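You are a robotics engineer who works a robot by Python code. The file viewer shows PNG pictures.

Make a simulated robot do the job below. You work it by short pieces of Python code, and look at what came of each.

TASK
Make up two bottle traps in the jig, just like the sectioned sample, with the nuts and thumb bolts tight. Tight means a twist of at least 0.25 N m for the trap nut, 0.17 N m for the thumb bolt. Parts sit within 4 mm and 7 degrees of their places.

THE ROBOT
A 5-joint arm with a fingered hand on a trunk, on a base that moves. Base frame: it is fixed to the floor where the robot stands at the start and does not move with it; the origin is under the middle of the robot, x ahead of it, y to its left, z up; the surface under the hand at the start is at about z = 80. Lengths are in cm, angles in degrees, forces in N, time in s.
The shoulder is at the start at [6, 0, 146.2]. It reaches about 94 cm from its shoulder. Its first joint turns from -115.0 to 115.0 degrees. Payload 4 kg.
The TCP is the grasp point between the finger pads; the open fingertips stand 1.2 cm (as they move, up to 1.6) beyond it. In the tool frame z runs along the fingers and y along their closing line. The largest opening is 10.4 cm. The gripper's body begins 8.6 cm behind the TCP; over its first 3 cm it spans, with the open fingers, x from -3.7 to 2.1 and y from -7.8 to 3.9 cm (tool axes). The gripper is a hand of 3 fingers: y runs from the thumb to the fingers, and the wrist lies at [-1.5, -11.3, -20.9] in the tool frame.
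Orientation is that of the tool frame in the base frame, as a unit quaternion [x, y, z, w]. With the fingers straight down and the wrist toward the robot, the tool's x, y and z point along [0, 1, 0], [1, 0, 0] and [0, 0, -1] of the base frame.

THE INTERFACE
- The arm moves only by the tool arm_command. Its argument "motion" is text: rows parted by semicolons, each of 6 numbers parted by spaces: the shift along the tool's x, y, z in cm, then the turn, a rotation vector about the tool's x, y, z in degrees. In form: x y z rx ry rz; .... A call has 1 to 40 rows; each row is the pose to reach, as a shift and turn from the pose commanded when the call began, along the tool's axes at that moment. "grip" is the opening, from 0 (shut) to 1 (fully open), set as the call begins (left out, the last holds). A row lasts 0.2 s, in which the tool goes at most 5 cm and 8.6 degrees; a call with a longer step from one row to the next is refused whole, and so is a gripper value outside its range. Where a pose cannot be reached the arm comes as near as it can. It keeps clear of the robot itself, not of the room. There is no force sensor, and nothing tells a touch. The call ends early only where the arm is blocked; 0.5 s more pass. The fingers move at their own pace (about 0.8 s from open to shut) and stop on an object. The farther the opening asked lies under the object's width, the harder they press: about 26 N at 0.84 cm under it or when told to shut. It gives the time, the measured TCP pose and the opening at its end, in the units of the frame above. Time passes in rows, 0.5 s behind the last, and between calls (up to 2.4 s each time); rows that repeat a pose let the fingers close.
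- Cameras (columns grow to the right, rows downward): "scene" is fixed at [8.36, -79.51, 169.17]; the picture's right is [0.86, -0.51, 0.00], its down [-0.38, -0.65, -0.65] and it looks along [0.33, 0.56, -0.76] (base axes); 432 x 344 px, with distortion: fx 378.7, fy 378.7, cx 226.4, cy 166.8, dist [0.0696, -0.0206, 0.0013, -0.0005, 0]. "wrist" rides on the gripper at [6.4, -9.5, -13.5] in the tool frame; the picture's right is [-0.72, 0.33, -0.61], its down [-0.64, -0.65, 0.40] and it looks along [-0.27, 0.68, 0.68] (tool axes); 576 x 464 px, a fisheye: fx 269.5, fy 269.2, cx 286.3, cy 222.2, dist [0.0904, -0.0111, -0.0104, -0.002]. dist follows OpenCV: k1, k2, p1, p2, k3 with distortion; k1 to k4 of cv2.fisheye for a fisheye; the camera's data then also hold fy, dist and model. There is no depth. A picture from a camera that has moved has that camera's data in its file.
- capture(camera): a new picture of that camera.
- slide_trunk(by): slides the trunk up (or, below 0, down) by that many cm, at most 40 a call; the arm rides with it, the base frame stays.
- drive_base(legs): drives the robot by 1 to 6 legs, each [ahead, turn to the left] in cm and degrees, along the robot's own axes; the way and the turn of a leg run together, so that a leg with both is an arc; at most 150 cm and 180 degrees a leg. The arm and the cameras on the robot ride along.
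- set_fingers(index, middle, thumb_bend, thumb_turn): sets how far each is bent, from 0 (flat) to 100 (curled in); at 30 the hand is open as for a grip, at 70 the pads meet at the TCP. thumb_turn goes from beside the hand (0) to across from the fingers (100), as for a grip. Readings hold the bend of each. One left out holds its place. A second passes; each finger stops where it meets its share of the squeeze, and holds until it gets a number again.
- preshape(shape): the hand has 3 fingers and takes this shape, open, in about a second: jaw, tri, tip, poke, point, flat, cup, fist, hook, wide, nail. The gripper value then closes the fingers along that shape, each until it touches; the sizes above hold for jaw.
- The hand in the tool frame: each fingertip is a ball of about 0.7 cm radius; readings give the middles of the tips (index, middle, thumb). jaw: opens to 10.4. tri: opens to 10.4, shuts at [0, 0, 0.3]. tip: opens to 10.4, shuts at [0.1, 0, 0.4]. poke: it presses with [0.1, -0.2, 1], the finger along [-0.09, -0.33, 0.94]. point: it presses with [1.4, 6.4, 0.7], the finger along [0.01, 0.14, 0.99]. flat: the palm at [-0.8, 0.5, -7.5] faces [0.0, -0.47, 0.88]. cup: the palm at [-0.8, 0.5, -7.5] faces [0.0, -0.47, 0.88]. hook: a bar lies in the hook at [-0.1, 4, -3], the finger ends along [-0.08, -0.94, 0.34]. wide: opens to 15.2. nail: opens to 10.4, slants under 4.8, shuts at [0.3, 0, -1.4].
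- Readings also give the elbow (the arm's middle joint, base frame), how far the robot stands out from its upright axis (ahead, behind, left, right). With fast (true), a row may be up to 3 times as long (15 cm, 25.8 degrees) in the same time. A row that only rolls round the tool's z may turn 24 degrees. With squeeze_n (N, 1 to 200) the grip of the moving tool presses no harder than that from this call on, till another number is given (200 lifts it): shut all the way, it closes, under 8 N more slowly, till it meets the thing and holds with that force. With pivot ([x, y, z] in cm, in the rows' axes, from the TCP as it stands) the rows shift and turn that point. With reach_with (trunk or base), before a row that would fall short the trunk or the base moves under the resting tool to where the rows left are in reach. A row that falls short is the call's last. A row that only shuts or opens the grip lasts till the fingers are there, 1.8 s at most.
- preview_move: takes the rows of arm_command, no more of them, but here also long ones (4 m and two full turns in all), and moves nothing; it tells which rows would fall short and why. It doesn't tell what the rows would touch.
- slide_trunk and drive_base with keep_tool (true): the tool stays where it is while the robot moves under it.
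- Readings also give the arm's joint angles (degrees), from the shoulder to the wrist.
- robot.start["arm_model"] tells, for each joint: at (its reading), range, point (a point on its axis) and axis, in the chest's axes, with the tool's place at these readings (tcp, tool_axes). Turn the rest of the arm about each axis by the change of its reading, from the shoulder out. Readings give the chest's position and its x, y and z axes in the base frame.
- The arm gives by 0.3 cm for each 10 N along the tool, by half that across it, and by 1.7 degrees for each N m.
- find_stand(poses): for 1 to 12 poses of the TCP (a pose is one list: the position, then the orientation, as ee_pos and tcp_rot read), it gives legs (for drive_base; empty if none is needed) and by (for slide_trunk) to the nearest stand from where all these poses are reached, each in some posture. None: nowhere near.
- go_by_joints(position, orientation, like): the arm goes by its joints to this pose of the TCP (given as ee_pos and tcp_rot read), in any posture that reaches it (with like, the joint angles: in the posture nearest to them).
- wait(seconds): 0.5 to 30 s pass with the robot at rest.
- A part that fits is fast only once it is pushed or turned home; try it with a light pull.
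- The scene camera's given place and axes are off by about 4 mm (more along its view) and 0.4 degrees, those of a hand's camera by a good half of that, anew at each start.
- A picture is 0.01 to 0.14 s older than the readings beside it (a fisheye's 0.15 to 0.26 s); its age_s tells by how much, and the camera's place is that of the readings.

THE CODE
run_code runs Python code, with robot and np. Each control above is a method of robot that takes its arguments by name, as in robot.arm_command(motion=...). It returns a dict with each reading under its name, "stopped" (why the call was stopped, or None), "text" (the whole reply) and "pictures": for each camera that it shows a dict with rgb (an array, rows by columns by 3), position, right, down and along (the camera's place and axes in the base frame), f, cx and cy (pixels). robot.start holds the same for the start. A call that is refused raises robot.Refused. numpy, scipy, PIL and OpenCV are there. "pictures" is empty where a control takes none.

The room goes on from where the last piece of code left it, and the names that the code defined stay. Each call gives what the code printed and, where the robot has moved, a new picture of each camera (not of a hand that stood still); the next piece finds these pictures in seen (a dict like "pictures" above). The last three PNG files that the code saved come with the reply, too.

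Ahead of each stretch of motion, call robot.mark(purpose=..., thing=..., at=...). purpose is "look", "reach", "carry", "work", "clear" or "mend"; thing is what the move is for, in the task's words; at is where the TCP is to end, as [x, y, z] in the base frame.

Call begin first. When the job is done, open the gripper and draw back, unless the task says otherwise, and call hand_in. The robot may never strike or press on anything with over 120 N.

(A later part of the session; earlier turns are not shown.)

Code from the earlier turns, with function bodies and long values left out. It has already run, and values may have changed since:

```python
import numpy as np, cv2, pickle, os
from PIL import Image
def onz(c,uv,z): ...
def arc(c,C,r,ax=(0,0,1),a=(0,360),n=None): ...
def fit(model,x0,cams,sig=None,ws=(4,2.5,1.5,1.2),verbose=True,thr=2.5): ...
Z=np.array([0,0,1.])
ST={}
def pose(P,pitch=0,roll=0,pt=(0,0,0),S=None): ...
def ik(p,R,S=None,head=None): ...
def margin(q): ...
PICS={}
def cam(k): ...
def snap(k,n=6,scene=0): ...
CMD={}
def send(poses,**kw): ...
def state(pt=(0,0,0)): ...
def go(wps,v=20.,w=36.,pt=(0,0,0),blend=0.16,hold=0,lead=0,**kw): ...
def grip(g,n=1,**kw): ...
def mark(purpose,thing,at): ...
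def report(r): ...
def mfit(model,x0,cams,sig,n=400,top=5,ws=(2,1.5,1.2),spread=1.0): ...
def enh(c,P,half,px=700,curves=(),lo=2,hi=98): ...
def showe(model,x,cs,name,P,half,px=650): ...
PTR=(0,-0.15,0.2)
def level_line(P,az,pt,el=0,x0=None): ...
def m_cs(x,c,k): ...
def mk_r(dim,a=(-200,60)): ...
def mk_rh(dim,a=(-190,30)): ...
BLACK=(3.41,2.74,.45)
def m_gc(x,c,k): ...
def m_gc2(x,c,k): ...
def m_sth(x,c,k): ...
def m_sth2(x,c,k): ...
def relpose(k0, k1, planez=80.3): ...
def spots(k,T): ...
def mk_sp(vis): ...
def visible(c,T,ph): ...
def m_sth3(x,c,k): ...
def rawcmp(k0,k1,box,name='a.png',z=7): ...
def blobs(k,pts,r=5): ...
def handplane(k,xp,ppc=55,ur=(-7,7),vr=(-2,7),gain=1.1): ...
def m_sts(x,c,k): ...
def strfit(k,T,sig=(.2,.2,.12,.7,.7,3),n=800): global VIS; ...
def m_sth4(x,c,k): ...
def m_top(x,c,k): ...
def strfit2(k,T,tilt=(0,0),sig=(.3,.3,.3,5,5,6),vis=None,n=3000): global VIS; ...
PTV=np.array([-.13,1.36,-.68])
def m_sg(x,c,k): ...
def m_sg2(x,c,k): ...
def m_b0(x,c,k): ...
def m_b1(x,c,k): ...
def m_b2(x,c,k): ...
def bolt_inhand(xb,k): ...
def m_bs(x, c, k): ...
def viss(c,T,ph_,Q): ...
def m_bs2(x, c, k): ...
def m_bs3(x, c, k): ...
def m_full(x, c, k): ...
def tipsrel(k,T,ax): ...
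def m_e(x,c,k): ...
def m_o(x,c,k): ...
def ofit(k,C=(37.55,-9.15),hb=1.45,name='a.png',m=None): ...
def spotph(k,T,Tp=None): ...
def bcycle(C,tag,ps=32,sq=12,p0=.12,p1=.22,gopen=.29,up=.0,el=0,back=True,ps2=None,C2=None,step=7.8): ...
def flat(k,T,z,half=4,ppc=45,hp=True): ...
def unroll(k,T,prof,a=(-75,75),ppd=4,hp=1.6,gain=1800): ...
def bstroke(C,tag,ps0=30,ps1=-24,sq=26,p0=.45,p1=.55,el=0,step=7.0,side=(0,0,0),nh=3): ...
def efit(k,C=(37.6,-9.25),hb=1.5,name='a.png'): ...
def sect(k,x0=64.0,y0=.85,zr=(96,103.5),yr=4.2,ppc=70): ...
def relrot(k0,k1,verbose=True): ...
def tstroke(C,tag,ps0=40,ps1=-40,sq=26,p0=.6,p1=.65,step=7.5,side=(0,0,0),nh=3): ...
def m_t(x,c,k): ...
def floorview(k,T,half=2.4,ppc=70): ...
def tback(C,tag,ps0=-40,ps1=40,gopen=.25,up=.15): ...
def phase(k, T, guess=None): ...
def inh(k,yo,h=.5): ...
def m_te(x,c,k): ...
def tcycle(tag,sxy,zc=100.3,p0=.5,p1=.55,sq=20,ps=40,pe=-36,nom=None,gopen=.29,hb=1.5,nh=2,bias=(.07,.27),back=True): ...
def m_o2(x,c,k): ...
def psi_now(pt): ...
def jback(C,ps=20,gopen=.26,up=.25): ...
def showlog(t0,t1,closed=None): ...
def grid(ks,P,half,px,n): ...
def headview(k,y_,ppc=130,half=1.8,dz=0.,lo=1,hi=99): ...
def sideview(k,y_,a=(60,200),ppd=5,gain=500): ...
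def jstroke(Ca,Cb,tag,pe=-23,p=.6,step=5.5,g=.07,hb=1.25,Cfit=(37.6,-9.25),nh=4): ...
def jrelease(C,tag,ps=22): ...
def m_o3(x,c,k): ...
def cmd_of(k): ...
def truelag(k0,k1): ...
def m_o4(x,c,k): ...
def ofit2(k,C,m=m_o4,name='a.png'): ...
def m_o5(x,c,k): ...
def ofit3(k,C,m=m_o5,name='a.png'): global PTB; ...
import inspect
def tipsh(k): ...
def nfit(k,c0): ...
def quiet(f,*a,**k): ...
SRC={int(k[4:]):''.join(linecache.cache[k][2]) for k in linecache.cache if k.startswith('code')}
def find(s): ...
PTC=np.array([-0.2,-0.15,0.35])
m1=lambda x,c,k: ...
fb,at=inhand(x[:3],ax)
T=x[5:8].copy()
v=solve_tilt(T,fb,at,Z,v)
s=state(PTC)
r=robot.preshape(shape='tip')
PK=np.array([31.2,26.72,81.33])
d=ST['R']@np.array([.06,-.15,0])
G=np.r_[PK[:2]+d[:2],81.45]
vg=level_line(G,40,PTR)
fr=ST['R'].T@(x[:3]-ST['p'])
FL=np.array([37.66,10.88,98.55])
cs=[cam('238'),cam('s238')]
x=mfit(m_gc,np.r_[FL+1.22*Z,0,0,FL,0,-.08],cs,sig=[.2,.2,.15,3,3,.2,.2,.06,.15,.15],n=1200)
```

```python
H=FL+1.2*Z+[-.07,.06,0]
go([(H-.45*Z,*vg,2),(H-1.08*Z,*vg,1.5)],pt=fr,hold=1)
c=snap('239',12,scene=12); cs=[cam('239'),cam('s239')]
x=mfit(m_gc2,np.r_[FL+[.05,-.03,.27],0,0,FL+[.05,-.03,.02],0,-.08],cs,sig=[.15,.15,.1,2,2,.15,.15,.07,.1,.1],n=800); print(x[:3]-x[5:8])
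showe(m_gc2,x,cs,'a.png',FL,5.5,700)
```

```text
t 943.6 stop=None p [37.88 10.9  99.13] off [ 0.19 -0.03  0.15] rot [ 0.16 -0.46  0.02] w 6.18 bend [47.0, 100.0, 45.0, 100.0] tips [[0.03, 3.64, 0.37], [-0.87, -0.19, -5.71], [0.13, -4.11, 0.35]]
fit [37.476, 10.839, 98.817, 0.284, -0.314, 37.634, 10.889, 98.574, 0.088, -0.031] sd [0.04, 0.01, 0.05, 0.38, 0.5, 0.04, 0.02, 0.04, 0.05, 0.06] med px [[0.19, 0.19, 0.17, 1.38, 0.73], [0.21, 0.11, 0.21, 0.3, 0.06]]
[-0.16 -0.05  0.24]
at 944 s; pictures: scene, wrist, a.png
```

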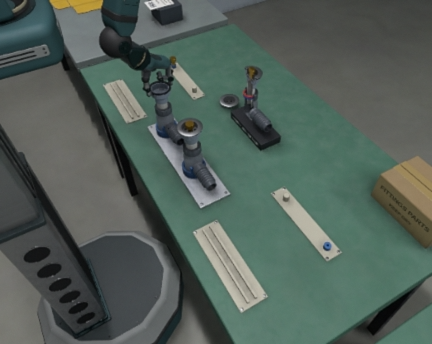

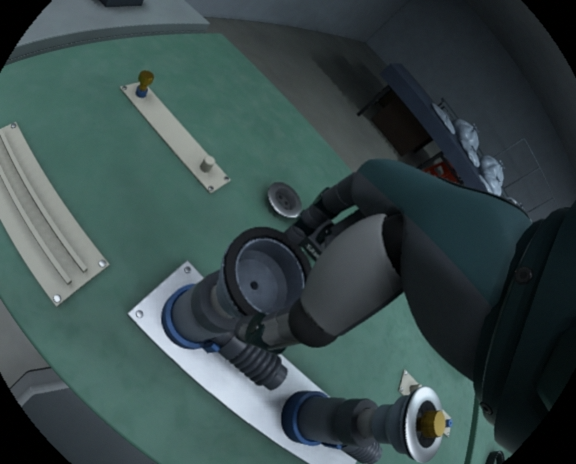

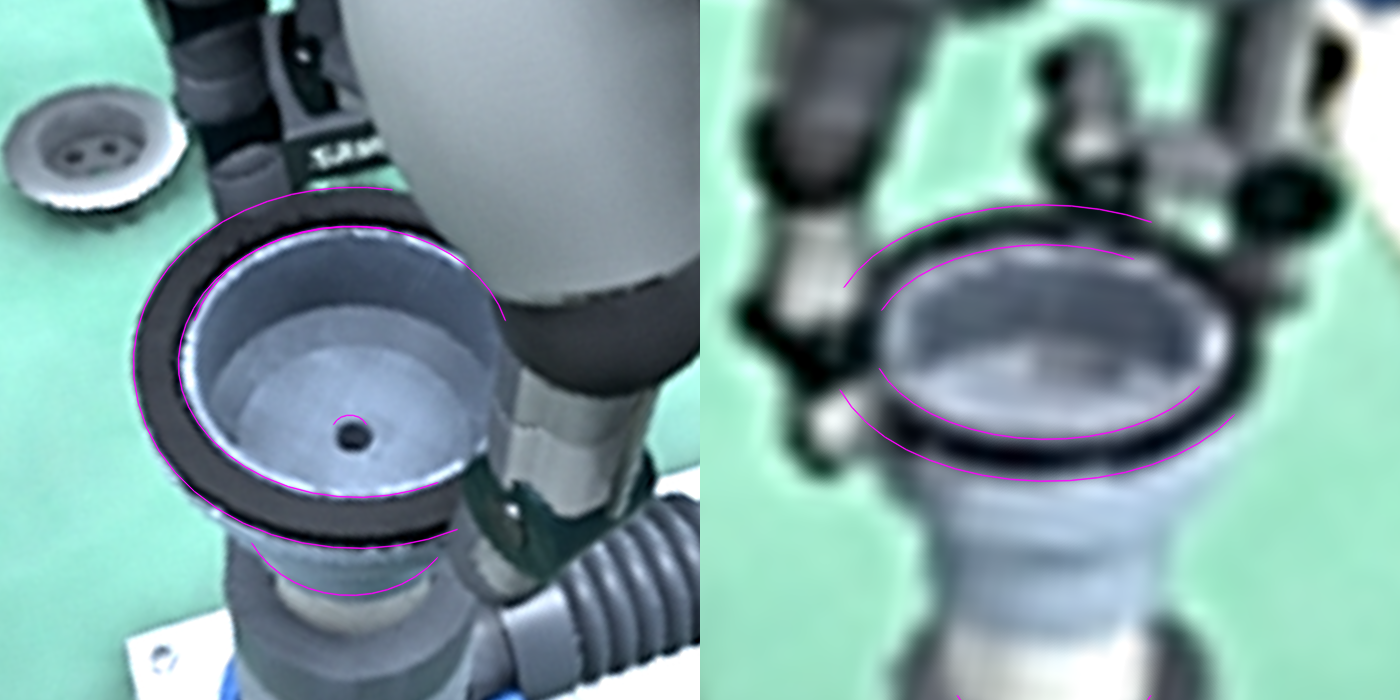

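```python
x=mfit(m_gc2,np.r_[x[:3],0,0,x[:3]-.24*Z,.1,-.04],cs,sig=[.08,.08,.08,1,1,.07,.07,.07,.1,.1],n=800); print(x[:3]-x[5:8])
showe(m_gc2,x,cs,'b.png',FL,5.5,600)
if np.linalg.norm((x[:3]-x[5:8])[:2])<.12 and (x[2]-x[7])<.33:
    mark('clear','black gasket',FL+3*Z)
    go([(H+1.6*Z,*vg,8),((40,11.5,102),vg[0]*.5,vg[1]*.5)],pt=fr,lead=2,grip=.86,hold=1)
    c=snap('240',12,scene=12); cs=[cam('240'),cam('s240')]
    x=mfit(m_gc2,np.r_[FL+.23*Z,0,0,FL,0,-.08],cs,sig=[.2,.2,.1,2,2,.2,.2,.07,.1,.1],n=1200); print(x[:3]-x[5:8])
    showe(m_gc2,x,cs,'a.png',FL,5.5,700)
```

```text
fit [37.459, 10.838, 98.838, 0.337, -0.297, 37.534, 10.894, 98.657, 0.143, -0.062] sd [0.03, 0.01, 0.04, 0.34, 0.46, 0.04, 0.02, 0.04, 0.05, 0.06] med px [[0.2, 0.17, 0.28, 1.24, 0.93], [0.22, 0.13, 0.12, 0.27, 0.16]]
[-0.07 -0.06  0.18]
t 946.2 stop=None p [ 40.19  11.43 102.44] off [ 0.09 -0.07  0.13] rot [ 0.07 -0.07 -0.13] w 9.02 bend [35.0, 93.0, 36.0, 98.0] tips [[-0.08, 5.15, 0.41], [-0.88, -0.32, -4.74], [0.11, -5.22, 0.22]]
fit [37.794, 10.859, 98.801, -1.027, -1.034, 37.818, 10.895, 98.562, -0.113, -0.087] sd [0.03, 0.01, 0.05, 0.54, 0.56, 0.03, 0.02, 0.05, 0.05, 0.06] med px [[0.37, 0.11, 0.1, 0.14, 0.68], [0.18, 0.23, 0.2, 0.26, 0.07]]
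[-0.02 -0.04  0.24]
at 946 s; pictures: scene, wrist, b.png, a.png
```

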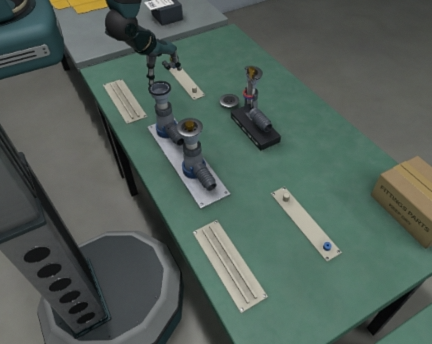

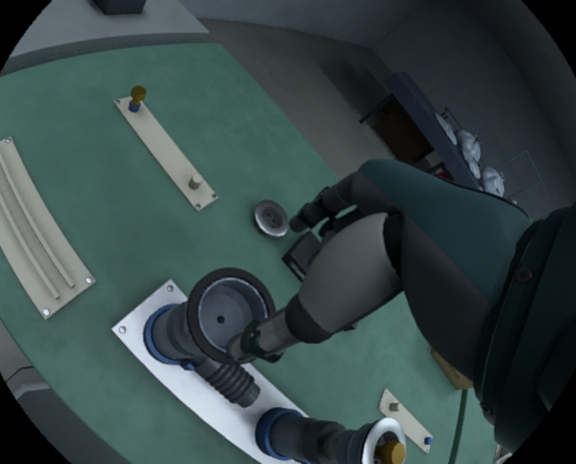

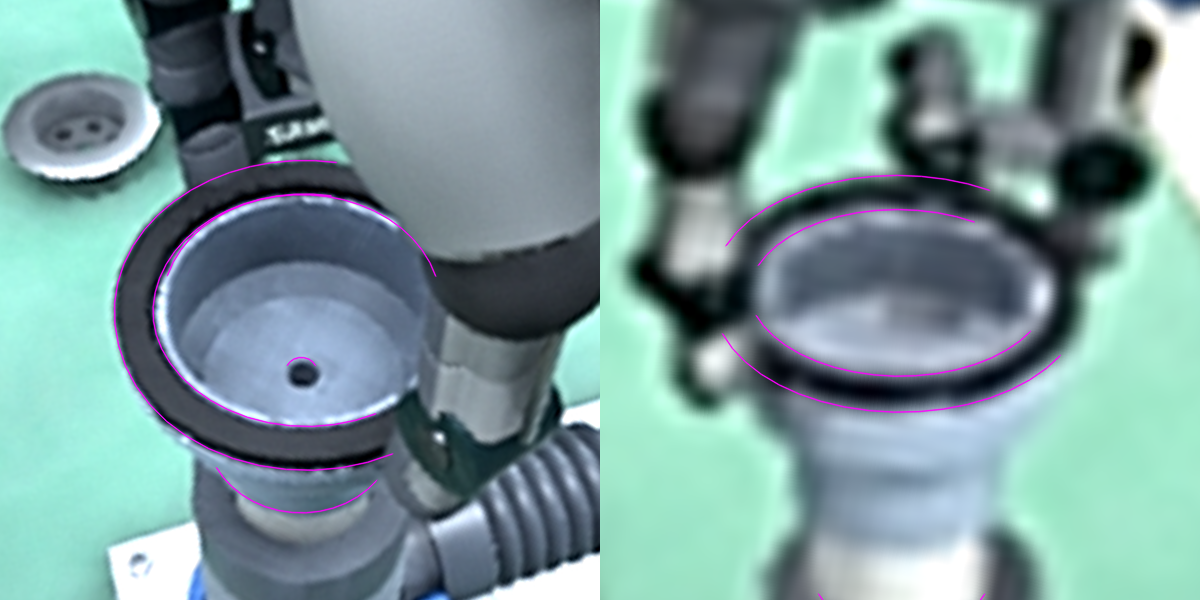

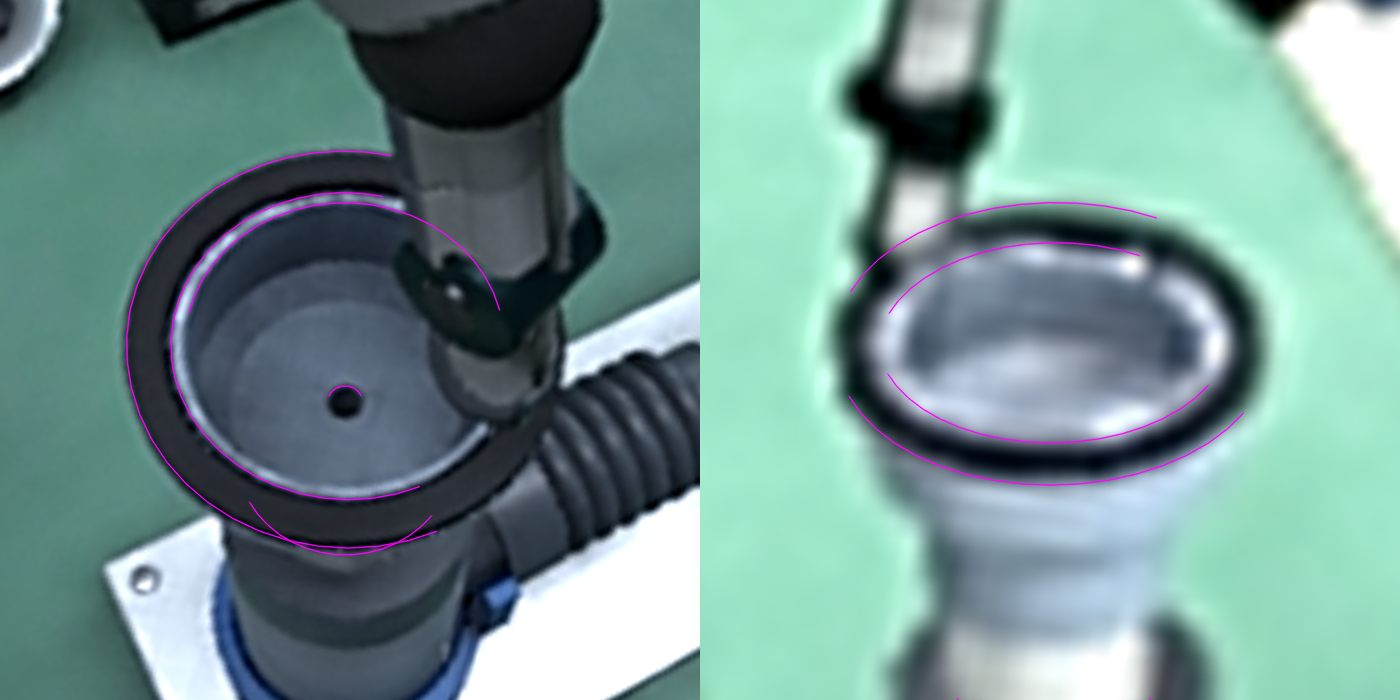

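```python
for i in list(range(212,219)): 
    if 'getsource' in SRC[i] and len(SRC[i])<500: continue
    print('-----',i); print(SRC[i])
for i in (187,188,189,190,191,192): print('-----',i); print(SRC[i][:700])
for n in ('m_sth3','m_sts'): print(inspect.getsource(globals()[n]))
P0=onz(cam('240'),(270,217),82.0); print(P0, onz(cam('s240'),(229,99.5),82.0))
mS=lambda x,c,k:[arc(c,np.array(x[:3])-.12*Z,3.56,a=(80,280)),arc(c,np.array(x[:3])-.2*Z,3.56,a=(-70,70)),arc(c,x[:3],2.21,a=(100,260))]
cs=[cam('240'),cam('238'),cam('s240')]
xs=mfit(mS,P0,cs,sig=[.4,.4,.05],n=500)
showe(mS,xs,cs,'a.png',xs[:3],5.5,500)
showlog(608,632)
```

```text
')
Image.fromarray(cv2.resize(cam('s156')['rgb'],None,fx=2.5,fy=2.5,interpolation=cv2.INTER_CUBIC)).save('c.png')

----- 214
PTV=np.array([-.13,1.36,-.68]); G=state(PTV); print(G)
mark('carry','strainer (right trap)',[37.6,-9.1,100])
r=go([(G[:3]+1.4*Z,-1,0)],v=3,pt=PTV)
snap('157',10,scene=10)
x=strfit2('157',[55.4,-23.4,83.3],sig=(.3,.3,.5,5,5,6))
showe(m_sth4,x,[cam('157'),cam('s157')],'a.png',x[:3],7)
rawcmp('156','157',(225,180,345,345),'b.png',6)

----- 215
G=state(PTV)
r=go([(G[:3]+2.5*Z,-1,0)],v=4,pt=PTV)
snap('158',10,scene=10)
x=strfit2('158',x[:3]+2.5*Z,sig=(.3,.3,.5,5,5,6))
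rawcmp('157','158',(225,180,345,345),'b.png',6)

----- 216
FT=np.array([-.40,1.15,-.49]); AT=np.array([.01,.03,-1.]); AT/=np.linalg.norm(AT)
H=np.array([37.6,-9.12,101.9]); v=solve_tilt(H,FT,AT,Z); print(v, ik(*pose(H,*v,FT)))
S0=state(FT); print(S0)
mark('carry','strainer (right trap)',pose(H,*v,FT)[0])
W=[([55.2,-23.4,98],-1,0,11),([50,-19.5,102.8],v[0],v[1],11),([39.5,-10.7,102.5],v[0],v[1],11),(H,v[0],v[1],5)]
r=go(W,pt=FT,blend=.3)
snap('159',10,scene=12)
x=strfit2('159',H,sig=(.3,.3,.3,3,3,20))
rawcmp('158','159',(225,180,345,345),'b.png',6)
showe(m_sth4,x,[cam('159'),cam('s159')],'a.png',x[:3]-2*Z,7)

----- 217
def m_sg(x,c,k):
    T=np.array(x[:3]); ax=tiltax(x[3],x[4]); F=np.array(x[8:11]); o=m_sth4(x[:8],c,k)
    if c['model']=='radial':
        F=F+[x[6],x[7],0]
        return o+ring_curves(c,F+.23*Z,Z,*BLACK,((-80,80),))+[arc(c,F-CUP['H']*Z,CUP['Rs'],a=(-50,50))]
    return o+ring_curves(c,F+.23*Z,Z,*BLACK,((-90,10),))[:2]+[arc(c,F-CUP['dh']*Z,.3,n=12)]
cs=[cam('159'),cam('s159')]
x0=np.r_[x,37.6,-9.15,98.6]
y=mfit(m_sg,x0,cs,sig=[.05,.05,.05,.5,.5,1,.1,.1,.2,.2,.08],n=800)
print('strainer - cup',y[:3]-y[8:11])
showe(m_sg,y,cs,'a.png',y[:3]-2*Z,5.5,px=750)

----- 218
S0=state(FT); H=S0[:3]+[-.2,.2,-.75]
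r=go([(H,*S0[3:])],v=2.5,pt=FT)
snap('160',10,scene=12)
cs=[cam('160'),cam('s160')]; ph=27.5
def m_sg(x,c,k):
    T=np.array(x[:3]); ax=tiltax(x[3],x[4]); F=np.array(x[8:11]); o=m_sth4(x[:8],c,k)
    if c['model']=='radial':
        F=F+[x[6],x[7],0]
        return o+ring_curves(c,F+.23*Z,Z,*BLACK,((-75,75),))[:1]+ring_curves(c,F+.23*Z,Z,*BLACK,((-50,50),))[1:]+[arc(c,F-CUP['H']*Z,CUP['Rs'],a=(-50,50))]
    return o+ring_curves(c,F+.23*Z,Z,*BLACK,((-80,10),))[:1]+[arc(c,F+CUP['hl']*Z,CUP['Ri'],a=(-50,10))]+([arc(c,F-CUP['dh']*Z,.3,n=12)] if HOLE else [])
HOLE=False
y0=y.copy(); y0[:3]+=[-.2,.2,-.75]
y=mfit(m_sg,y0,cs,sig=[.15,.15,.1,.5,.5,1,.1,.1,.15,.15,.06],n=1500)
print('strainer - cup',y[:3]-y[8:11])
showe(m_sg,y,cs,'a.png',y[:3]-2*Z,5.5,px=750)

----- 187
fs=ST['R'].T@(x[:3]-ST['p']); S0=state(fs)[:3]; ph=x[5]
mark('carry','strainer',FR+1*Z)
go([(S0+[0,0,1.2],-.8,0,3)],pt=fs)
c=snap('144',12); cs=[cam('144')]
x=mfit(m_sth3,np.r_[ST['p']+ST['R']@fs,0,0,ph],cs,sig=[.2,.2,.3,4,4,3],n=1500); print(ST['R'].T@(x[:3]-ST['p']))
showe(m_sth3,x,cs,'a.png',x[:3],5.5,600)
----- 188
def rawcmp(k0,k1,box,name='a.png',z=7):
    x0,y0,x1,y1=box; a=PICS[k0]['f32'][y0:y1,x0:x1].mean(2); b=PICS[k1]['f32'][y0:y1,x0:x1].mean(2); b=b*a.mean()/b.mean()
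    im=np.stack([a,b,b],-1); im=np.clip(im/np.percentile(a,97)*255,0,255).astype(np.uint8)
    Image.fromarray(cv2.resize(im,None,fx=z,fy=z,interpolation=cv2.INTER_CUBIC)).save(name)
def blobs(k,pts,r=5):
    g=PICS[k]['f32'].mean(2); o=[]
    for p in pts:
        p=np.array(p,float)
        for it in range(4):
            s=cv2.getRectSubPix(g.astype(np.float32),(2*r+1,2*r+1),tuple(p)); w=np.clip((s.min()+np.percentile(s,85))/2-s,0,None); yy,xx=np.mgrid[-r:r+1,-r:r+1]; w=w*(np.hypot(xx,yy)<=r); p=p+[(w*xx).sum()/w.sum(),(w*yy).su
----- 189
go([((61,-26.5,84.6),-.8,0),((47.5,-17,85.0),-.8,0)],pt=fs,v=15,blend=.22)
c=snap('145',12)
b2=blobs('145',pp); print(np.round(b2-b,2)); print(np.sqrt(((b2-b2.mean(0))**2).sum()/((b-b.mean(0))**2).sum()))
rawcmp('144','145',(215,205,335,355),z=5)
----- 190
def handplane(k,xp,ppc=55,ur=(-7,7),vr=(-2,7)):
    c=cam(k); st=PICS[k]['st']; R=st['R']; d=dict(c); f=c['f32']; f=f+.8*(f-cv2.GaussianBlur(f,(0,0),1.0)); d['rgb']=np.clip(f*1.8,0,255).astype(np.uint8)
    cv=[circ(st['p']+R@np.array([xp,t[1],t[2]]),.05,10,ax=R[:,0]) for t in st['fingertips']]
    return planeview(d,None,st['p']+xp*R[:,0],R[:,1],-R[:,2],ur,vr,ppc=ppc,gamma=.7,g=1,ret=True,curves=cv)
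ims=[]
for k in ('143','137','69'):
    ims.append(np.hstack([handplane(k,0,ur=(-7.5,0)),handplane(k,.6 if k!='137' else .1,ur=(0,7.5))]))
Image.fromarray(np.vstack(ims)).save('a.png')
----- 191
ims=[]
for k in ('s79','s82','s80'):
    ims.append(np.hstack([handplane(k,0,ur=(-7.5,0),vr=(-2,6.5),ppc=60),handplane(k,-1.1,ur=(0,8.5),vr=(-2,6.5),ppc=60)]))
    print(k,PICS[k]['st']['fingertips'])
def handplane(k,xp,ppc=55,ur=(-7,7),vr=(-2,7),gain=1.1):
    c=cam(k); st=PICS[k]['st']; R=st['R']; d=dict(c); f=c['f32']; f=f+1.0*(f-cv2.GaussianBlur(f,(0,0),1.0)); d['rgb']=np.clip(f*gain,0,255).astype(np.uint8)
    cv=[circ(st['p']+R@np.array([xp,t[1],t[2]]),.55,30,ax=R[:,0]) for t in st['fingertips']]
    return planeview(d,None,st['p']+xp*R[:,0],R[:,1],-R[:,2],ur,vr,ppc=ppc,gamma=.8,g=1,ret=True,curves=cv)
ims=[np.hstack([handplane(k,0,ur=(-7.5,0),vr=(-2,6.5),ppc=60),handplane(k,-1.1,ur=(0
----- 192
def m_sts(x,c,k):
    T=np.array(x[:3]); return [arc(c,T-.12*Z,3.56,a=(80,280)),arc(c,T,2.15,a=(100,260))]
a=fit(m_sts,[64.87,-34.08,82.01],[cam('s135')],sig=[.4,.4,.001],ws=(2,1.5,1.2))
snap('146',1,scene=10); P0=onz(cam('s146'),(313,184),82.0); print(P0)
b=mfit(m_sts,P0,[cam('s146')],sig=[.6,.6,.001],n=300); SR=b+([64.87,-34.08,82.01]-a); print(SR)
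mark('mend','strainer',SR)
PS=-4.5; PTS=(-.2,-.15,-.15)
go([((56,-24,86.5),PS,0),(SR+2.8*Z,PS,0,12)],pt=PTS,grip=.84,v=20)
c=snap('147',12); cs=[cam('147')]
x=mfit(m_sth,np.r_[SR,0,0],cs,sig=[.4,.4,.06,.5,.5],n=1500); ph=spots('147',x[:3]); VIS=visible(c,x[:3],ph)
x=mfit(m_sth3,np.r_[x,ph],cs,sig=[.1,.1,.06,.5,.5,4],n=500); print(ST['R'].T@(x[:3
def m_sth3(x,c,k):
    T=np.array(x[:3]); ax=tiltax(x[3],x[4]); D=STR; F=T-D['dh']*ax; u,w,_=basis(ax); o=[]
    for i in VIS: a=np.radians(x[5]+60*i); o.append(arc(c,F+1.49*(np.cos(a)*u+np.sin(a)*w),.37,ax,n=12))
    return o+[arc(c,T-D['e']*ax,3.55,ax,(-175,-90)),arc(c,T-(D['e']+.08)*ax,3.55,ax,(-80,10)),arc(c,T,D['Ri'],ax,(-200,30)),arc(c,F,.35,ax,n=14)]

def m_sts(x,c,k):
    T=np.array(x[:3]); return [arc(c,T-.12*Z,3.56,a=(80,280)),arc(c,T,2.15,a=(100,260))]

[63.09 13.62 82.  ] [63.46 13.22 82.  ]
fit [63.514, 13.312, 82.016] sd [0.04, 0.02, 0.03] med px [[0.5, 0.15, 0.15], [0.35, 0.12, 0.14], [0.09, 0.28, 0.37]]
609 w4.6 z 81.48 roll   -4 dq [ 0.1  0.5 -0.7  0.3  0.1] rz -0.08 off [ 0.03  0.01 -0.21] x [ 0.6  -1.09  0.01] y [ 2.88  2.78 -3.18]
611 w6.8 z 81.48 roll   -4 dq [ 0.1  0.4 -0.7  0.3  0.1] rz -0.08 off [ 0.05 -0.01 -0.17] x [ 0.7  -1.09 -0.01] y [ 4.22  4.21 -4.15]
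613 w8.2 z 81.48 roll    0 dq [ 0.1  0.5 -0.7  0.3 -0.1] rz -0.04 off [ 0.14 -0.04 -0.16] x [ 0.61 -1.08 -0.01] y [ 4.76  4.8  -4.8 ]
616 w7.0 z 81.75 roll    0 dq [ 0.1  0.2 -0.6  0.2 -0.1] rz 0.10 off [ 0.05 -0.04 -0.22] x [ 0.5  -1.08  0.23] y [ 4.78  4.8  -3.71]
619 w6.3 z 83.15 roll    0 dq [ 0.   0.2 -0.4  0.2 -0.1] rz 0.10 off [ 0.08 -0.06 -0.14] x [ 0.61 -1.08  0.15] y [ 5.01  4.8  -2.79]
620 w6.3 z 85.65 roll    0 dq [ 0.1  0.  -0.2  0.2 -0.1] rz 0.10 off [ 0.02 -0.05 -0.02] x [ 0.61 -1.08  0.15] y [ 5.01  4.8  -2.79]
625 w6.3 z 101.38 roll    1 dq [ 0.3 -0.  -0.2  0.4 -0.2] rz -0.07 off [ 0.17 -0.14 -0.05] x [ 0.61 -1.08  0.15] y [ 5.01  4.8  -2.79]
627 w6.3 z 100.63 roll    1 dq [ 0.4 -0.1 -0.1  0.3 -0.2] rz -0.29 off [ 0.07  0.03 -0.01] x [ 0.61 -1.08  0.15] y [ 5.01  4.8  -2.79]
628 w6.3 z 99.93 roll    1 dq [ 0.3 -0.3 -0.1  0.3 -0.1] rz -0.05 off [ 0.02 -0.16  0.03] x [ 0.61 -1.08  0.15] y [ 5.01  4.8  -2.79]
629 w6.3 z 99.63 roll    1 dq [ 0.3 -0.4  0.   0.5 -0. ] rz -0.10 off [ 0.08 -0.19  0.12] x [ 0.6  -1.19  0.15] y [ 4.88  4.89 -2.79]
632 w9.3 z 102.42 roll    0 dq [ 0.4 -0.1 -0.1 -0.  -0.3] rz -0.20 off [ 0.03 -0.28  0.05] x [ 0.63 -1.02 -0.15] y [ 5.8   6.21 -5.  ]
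at 946 s; pictures: a.png
```

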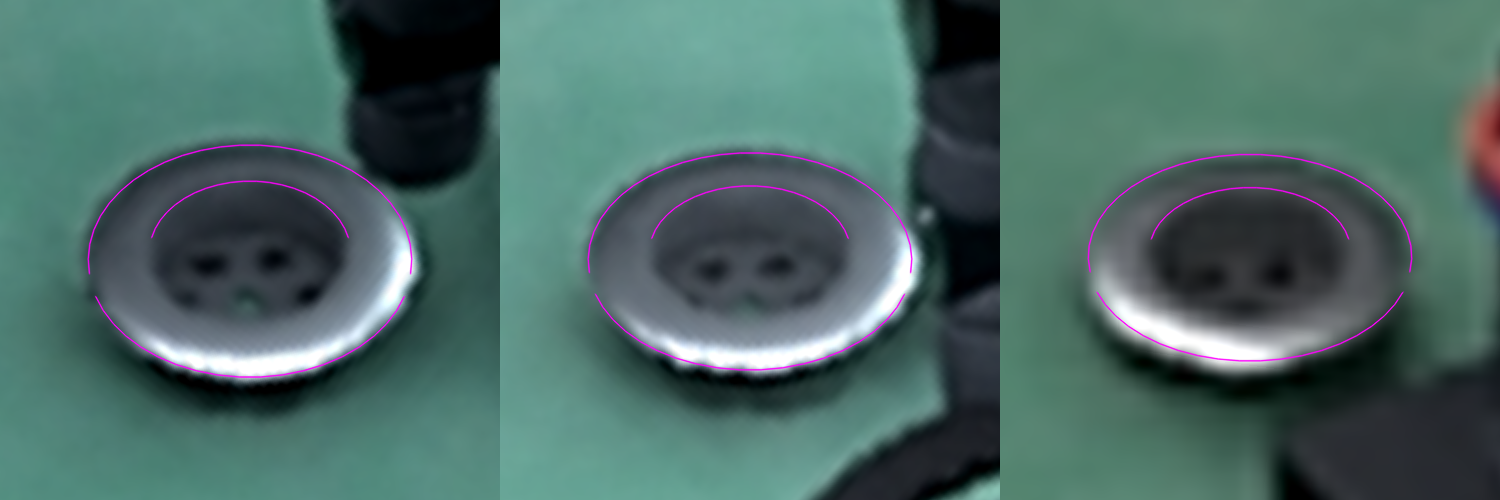

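```python
print(SRC[213])
for k in ('152','153','154','155','156','157'):
    st=PICS[k]['st']; print(k,st['t'],st['p'],st['bend'],st['fingertips'],st['shape'],st['chest position'])
SL=xs[:3].copy()
for h in (146.3,144,142):
    S=np.array([6.05,-.07,h]); q=ik(*pose(SL+.27*Z,-1,0,PTV,S=S),S=S); print(h,q,margin(q))
Image.fromarray(np.vstack([np.hstack([enh(cam(p+k),[55.3,-23.3,82],6.5,400)[1] for k in ('153','154','155','156')]) for p in ('','s')])).save('a.png')
```

```text
snap('156',10,scene=10)
print(x)
x=strfit2('156',[55.4,-23.4,82.03])
showe(m_sth4,x,[cam('156'),cam('s156')],'a.png',x[:3],7)
Image.fromarray(cv2.resize(cam('156')['rgb'],None,fx=2,fy=2,interpolation=cv2.INTER_CUBIC)).save('b.png')
Image.fromarray(cv2.resize(cam('s156')['rgb'],None,fx=2.5,fy=2.5,interpolation=cv2.INTER_CUBIC)).save('c.png')

152 612.9 [ 54.54 -22.62  81.32] [38.0, 39.0, 39.0, 98.0] [[0.61, 4.76, 0.39], [-1.08, 4.8, 0.38], [-0.01, -4.8, 0.28]] jaw [-0.01, -0.0, 142.17]
153 614.1 [ 54.41 -22.53  81.35] [38.0, 39.0, 40.0, 99.0] [[0.5, 4.78, 0.39], [-1.08, 4.8, 0.38], [0.21, -3.78, 0.43]] fingers [0.07, -0.06, 142.31]
154 614.9 [ 54.44 -22.55  81.3 ] [38.0, 39.0, 44.0, 99.0] [[0.5, 4.78, 0.39], [-1.08, 4.8, 0.38], [0.18, -3.71, 0.4]] fingers [0.09, -0.07, 142.3]
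155 617.3 [ 54.44 -22.62  81.51] [37.0, 38.0, 49.0, 99.0] [[0.5, 4.98, 0.48], [-1.08, 4.8, 0.38], [0.15, -2.79, 0.25]] fingers [0.09, -0.07, 142.3]
156 617.3 [ 54.44 -22.62  81.51] [37.0, 38.0, 49.0, 99.0] [[0.5, 4.98, 0.48], [-1.08, 4.8, 0.38], [0.15, -2.79, 0.25]] fingers [0.09, -0.07, 142.3]
157 618.7 [ 54.48 -22.64  83.01] [37.0, 38.0, 48.0, 99.0] [[0.61, 5.01, 0.38], [-1.08, 4.8, 0.38], [0.15, -2.79, 0.25]] fingers [0.09, -0.07, 142.3]
146.3 [-11.87 102.55  61.02 -21.57  -0.  ] 52.448944804566764
144 [-11.87  97.98  66.94 -22.92  -0.  ] 57.020313075023594
142 [-11.87  94.23  71.51 -23.74  -0.  ] 60.76921424479414
at 946 s; pictures: a.png
```

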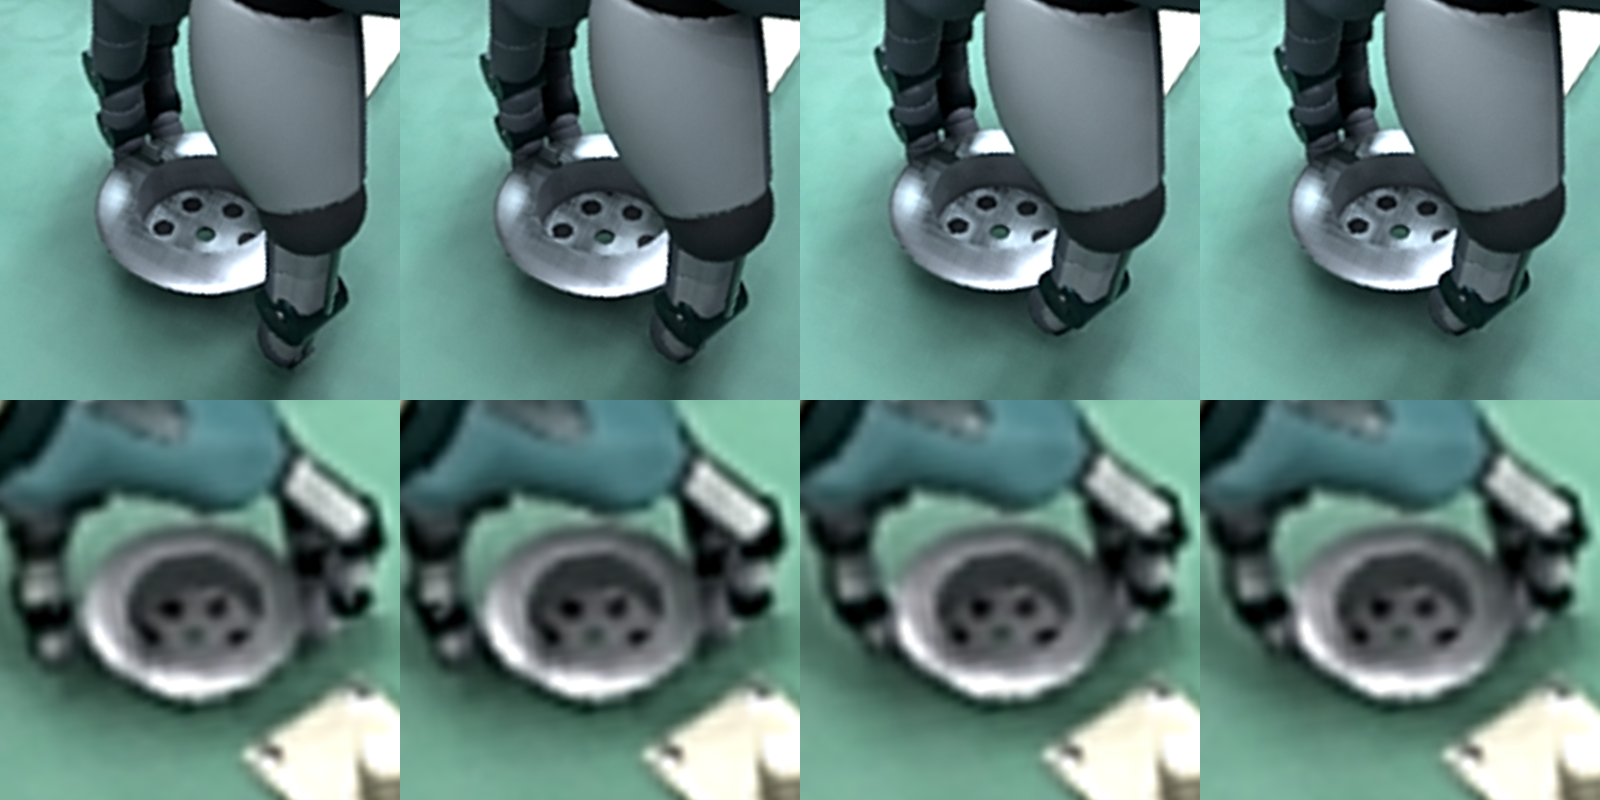

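```python
mark('reach','strainer',SL)
r=robot.preshape(shape='jaw'); report(r)
PT0=np.array([-.2,0.,-.5])
go([((52,12.6,102.3),-1,0),((61.5,13.4,96),-1,0),(SL+[0,0,6],-1,0),(SL+2.7*Z,-1,0,10)],pt=PT0,v=21,blend=.2,grip=.79,squeeze_n=4,hold=1)
snap('241',12,scene=10); cs=[cam('241')]
x=mfit(m_sth,np.r_[SL,0,0],cs,sig=[.4,.4,.06,.5,.5],n=1500); ph=spots('241',x[:3]); x=strfit('241',x[:3],sig=(.1,.1,.07,.5,.5,4)); ph=x[5]
showe(m_sth3,x,cs,'a.png',x[:3],6,700)
```

```text
t 947.1 stop=None p [ 40.19  11.43 102.44] off [ 0.09 -0.07  0.13] rot [ 0.08 -0.23 -0.13] w 9.59 bend [31.0, 33.0, 33.0, 97.0] tips [[0.67, 5.77, 0.37], [-1.12, 5.5, 0.39], [0.01, -5.89, 0.17]]
t 950.3 stop=None p [63.65 13.5  84.53] off [ 0.17 -0.01  0.31] rot [-0.14 -0.4   0.16] w 8.24 bend [38.0, 38.0, 39.0, 98.0] tips [[0.59, 4.9, 0.43], [-1.1, 4.77, 0.4], [0.0, -4.86, 0.29]]
fit [63.398, 13.345, 82.022, -0.04, -0.137] sd [0.03, 0.01, 0.05, 0.35, 0.38] med px [[0.36, 0.27, 0.13, 0.12]]
fit [63.389, 13.347, 82.029, -0.006, -0.16, 32.815] sd [0.03, 0.01, 0.05, 0.29, 0.32, 0.57] med px [[0.07, 0.07, 0.05, 0.49, 0.24, 0.11, 0.09]]
241 in hand [-0.09 -0.35  2.49] axis [-0.01  0.02 -1.  ] top at fingers 2.58 thumb 2.41
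at 950 s; pictures: scene, wrist, a.png
```

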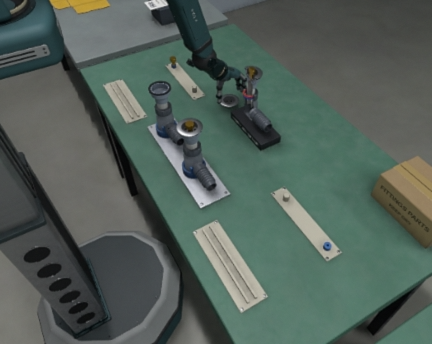

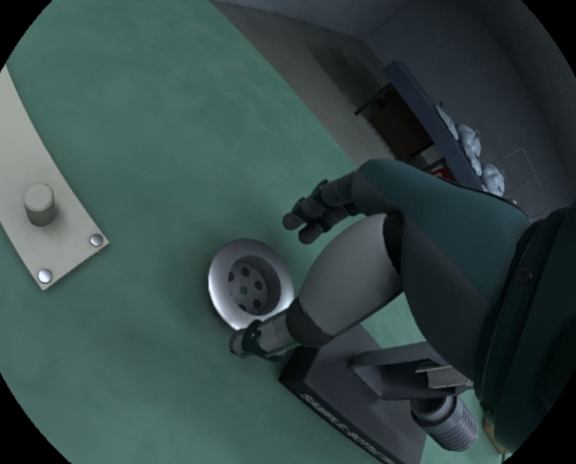

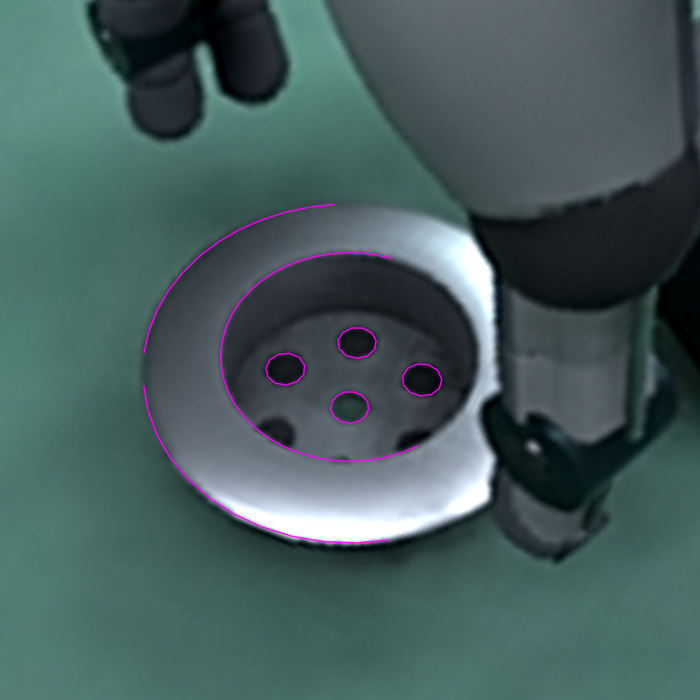

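```python
q=ST['R'].T@(x[:3]-ST['p']); S0=state(PT0); R_=CMD['R']
A1=S0[:3]+R_@(q-[-.27,.08,1.4]); A2=S0[:3]+R_@(q-[-.27,.15,-.46]); A3=S0[:3]+R_@(q-[-.27,.92,-.48])
go([(A1,-1,0,4),(A2,-1,0,4),(A3,-1,0,2)],pt=PT0,blend=.12,hold=1)
snap('242',12,scene=10)
x=strfit('242',x[:3],sig=(.2,.2,.1,1.5,1.5,4),n=2000)
showe(m_sth3,x,[cam('242')],'a.png',x[:3],6,700)
```

```text
t 952.4 stop=None p [62.44 13.37 81.36] off [ 0.18 -0.07  0.14] rot [-0.23 -0.33 -0.02] w 8.21 bend [38.0, 38.0, 39.0, 98.0] tips [[0.53, 4.78, 0.3], [-1.1, 4.77, 0.4], [0.0, -4.86, 0.29]]
fit [63.395, 13.351, 82.042, 0.098, -0.324, 32.54] sd [0.04, 0.01, 0.05, 0.29, 0.36, 0.62] med px [[0.25, 0.06, 0.11, 0.31, 0.36, 0.11, 0.16]]
242 in hand [-0.22  0.95 -0.66] axis [-0.01  0.02 -1.  ] top at fingers -0.58 thumb -0.74
at 952 s; pictures: scene, wrist, a.png
```

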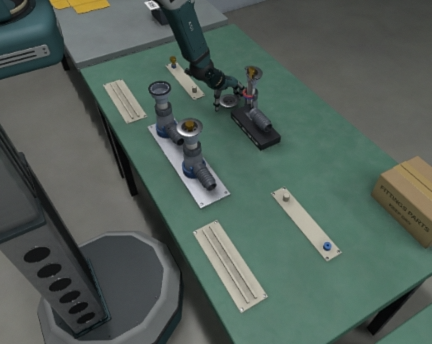

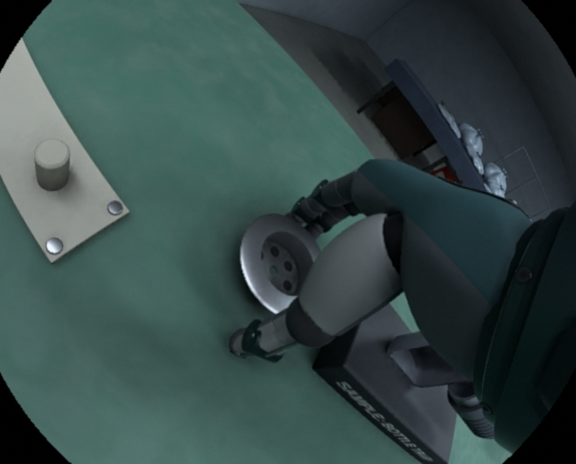

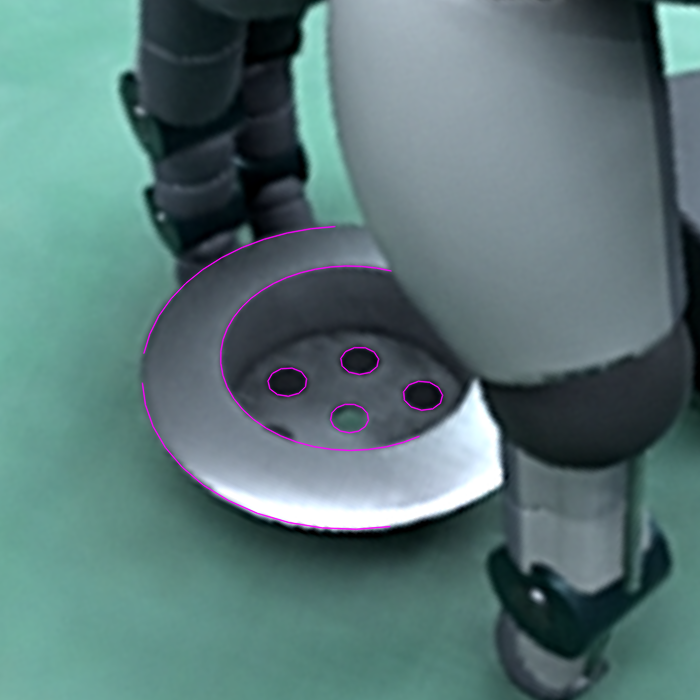

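```python
S0=state(PT0)
r=send([pose(S0[:3]+.22*Z,-1,0,PT0)]*2)
r=robot.set_fingers(thumb_bend=60); report(r)
snap('243',12,scene=12); cs=[cam('243'),cam('s243')]
x=strfit2('243',x[:3]+[.1,0,.02])
showe(m_sth4,x,cs,'a.png',x[:3],6.5,700)
```

```text
t 952.9 stop=None p [62.48 13.34 81.58] off [ 0.22 -0.1   0.14] rot [-0.07 -0.31  0.07] w 8.22 bend [38.0, 38.0, 39.0, 98.0] tips [[0.53, 4.78, 0.3], [-1.1, 4.77, 0.4], [0.0, -4.86, 0.29]]
t 954.2 stop=None p [62.5  13.35 81.59] off [ 0.24 -0.09  0.15] rot [-0.07 -0.31  0.07] w 6.53 bend [38.0, 38.0, 42.0, 98.0] tips [[0.53, 4.78, 0.3], [-1.1, 4.77, 0.4], [0.21, -3.17, 0.48]]
fit [63.322, 13.25, 82.105, -0.21, -0.071, 32.636, -0.115, -0.16] sd [0.06, 0.02, 0.07, 0.36, 0.44, 0.75, 0.08, 0.08] med px [[0.09, 0.19, 0.11, 0.49, 0.23, 0.1, 0.11], [0.33, 0.23]]
243 in hand [-0.27  0.79 -0.5 ] axis [-0.    0.02 -1.  ] top at fingers -0.43 thumb -0.56
at 954 s; pictures: scene, wrist, a.png
```

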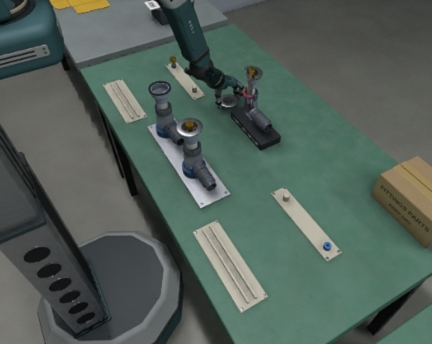

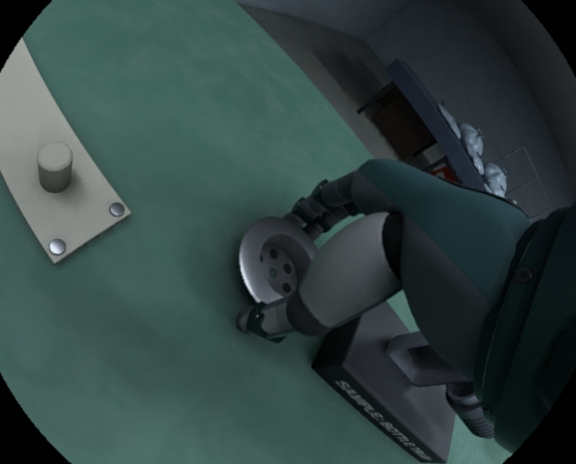

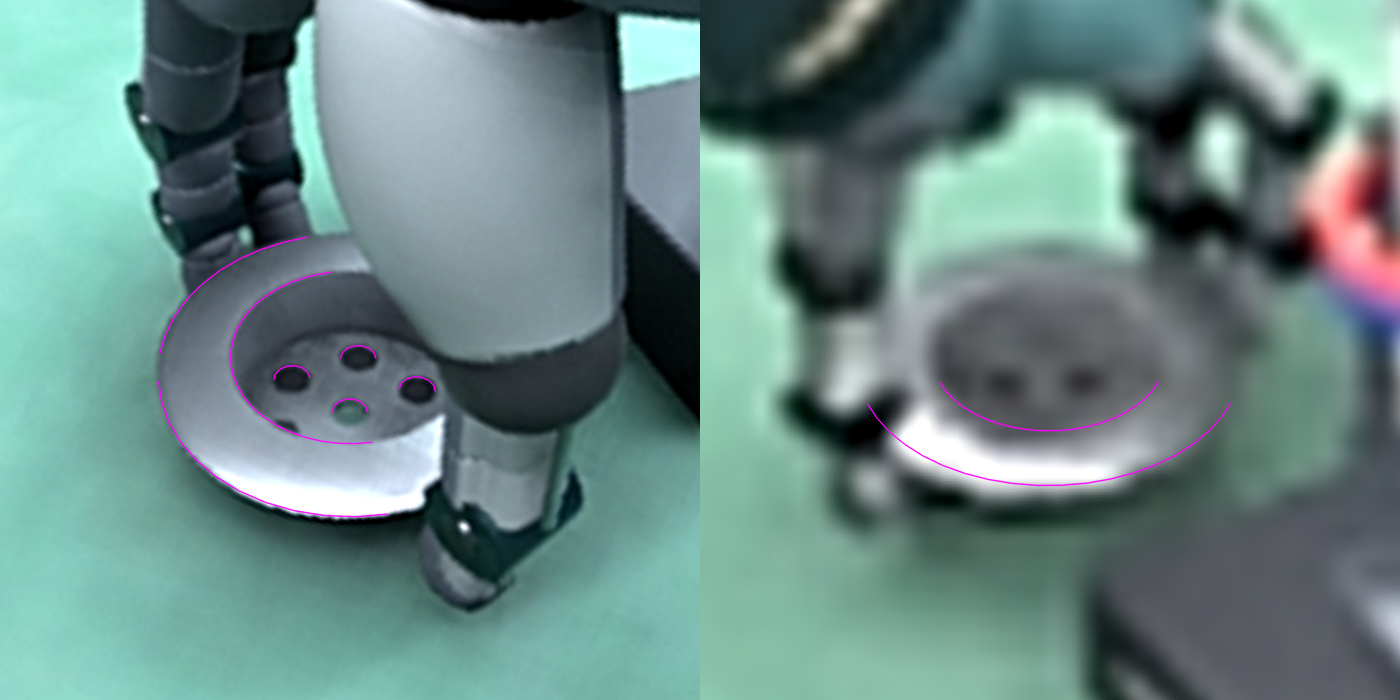

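```python
r=robot.set_fingers(thumb_bend=60); report(r)
snap('244',12,scene=12); cs=[cam('244'),cam('s244')]
x=strfit2('244',x[:3]+[.2,0,0])
showe(m_sth4,x,cs,'a.png',x[:3],6.5,700)
rawcmp('156','244',(225,180,345,345),'b.png',6)
```

```text
t 955.1 stop=None p [62.52 13.35 81.59] off [ 0.26 -0.09  0.15] rot [-0.07 -0.31  0.07] w 6.64 bend [38.0, 38.0, 46.0, 98.0] tips [[0.55, 4.85, 0.38], [-1.1, 4.77, 0.4], [0.29, -3.31, 0.4]]
fit [63.426, 13.243, 82.096, -0.416, -0.228, 32.254, -0.158, -0.148] sd [0.06, 0.02, 0.07, 0.36, 0.45, 0.72, 0.08, 0.08] med px [[0.05, 0.05, 0.06, 0.6, 0.24, 0.16, 0.13], [0.31, 0.26]]
244 in hand [-0.29  0.88 -0.49] axis [-0.    0.01 -1.  ] top at fingers -0.43 thumb -0.54
at 955 s; pictures: scene, wrist, a.png, b.png
```

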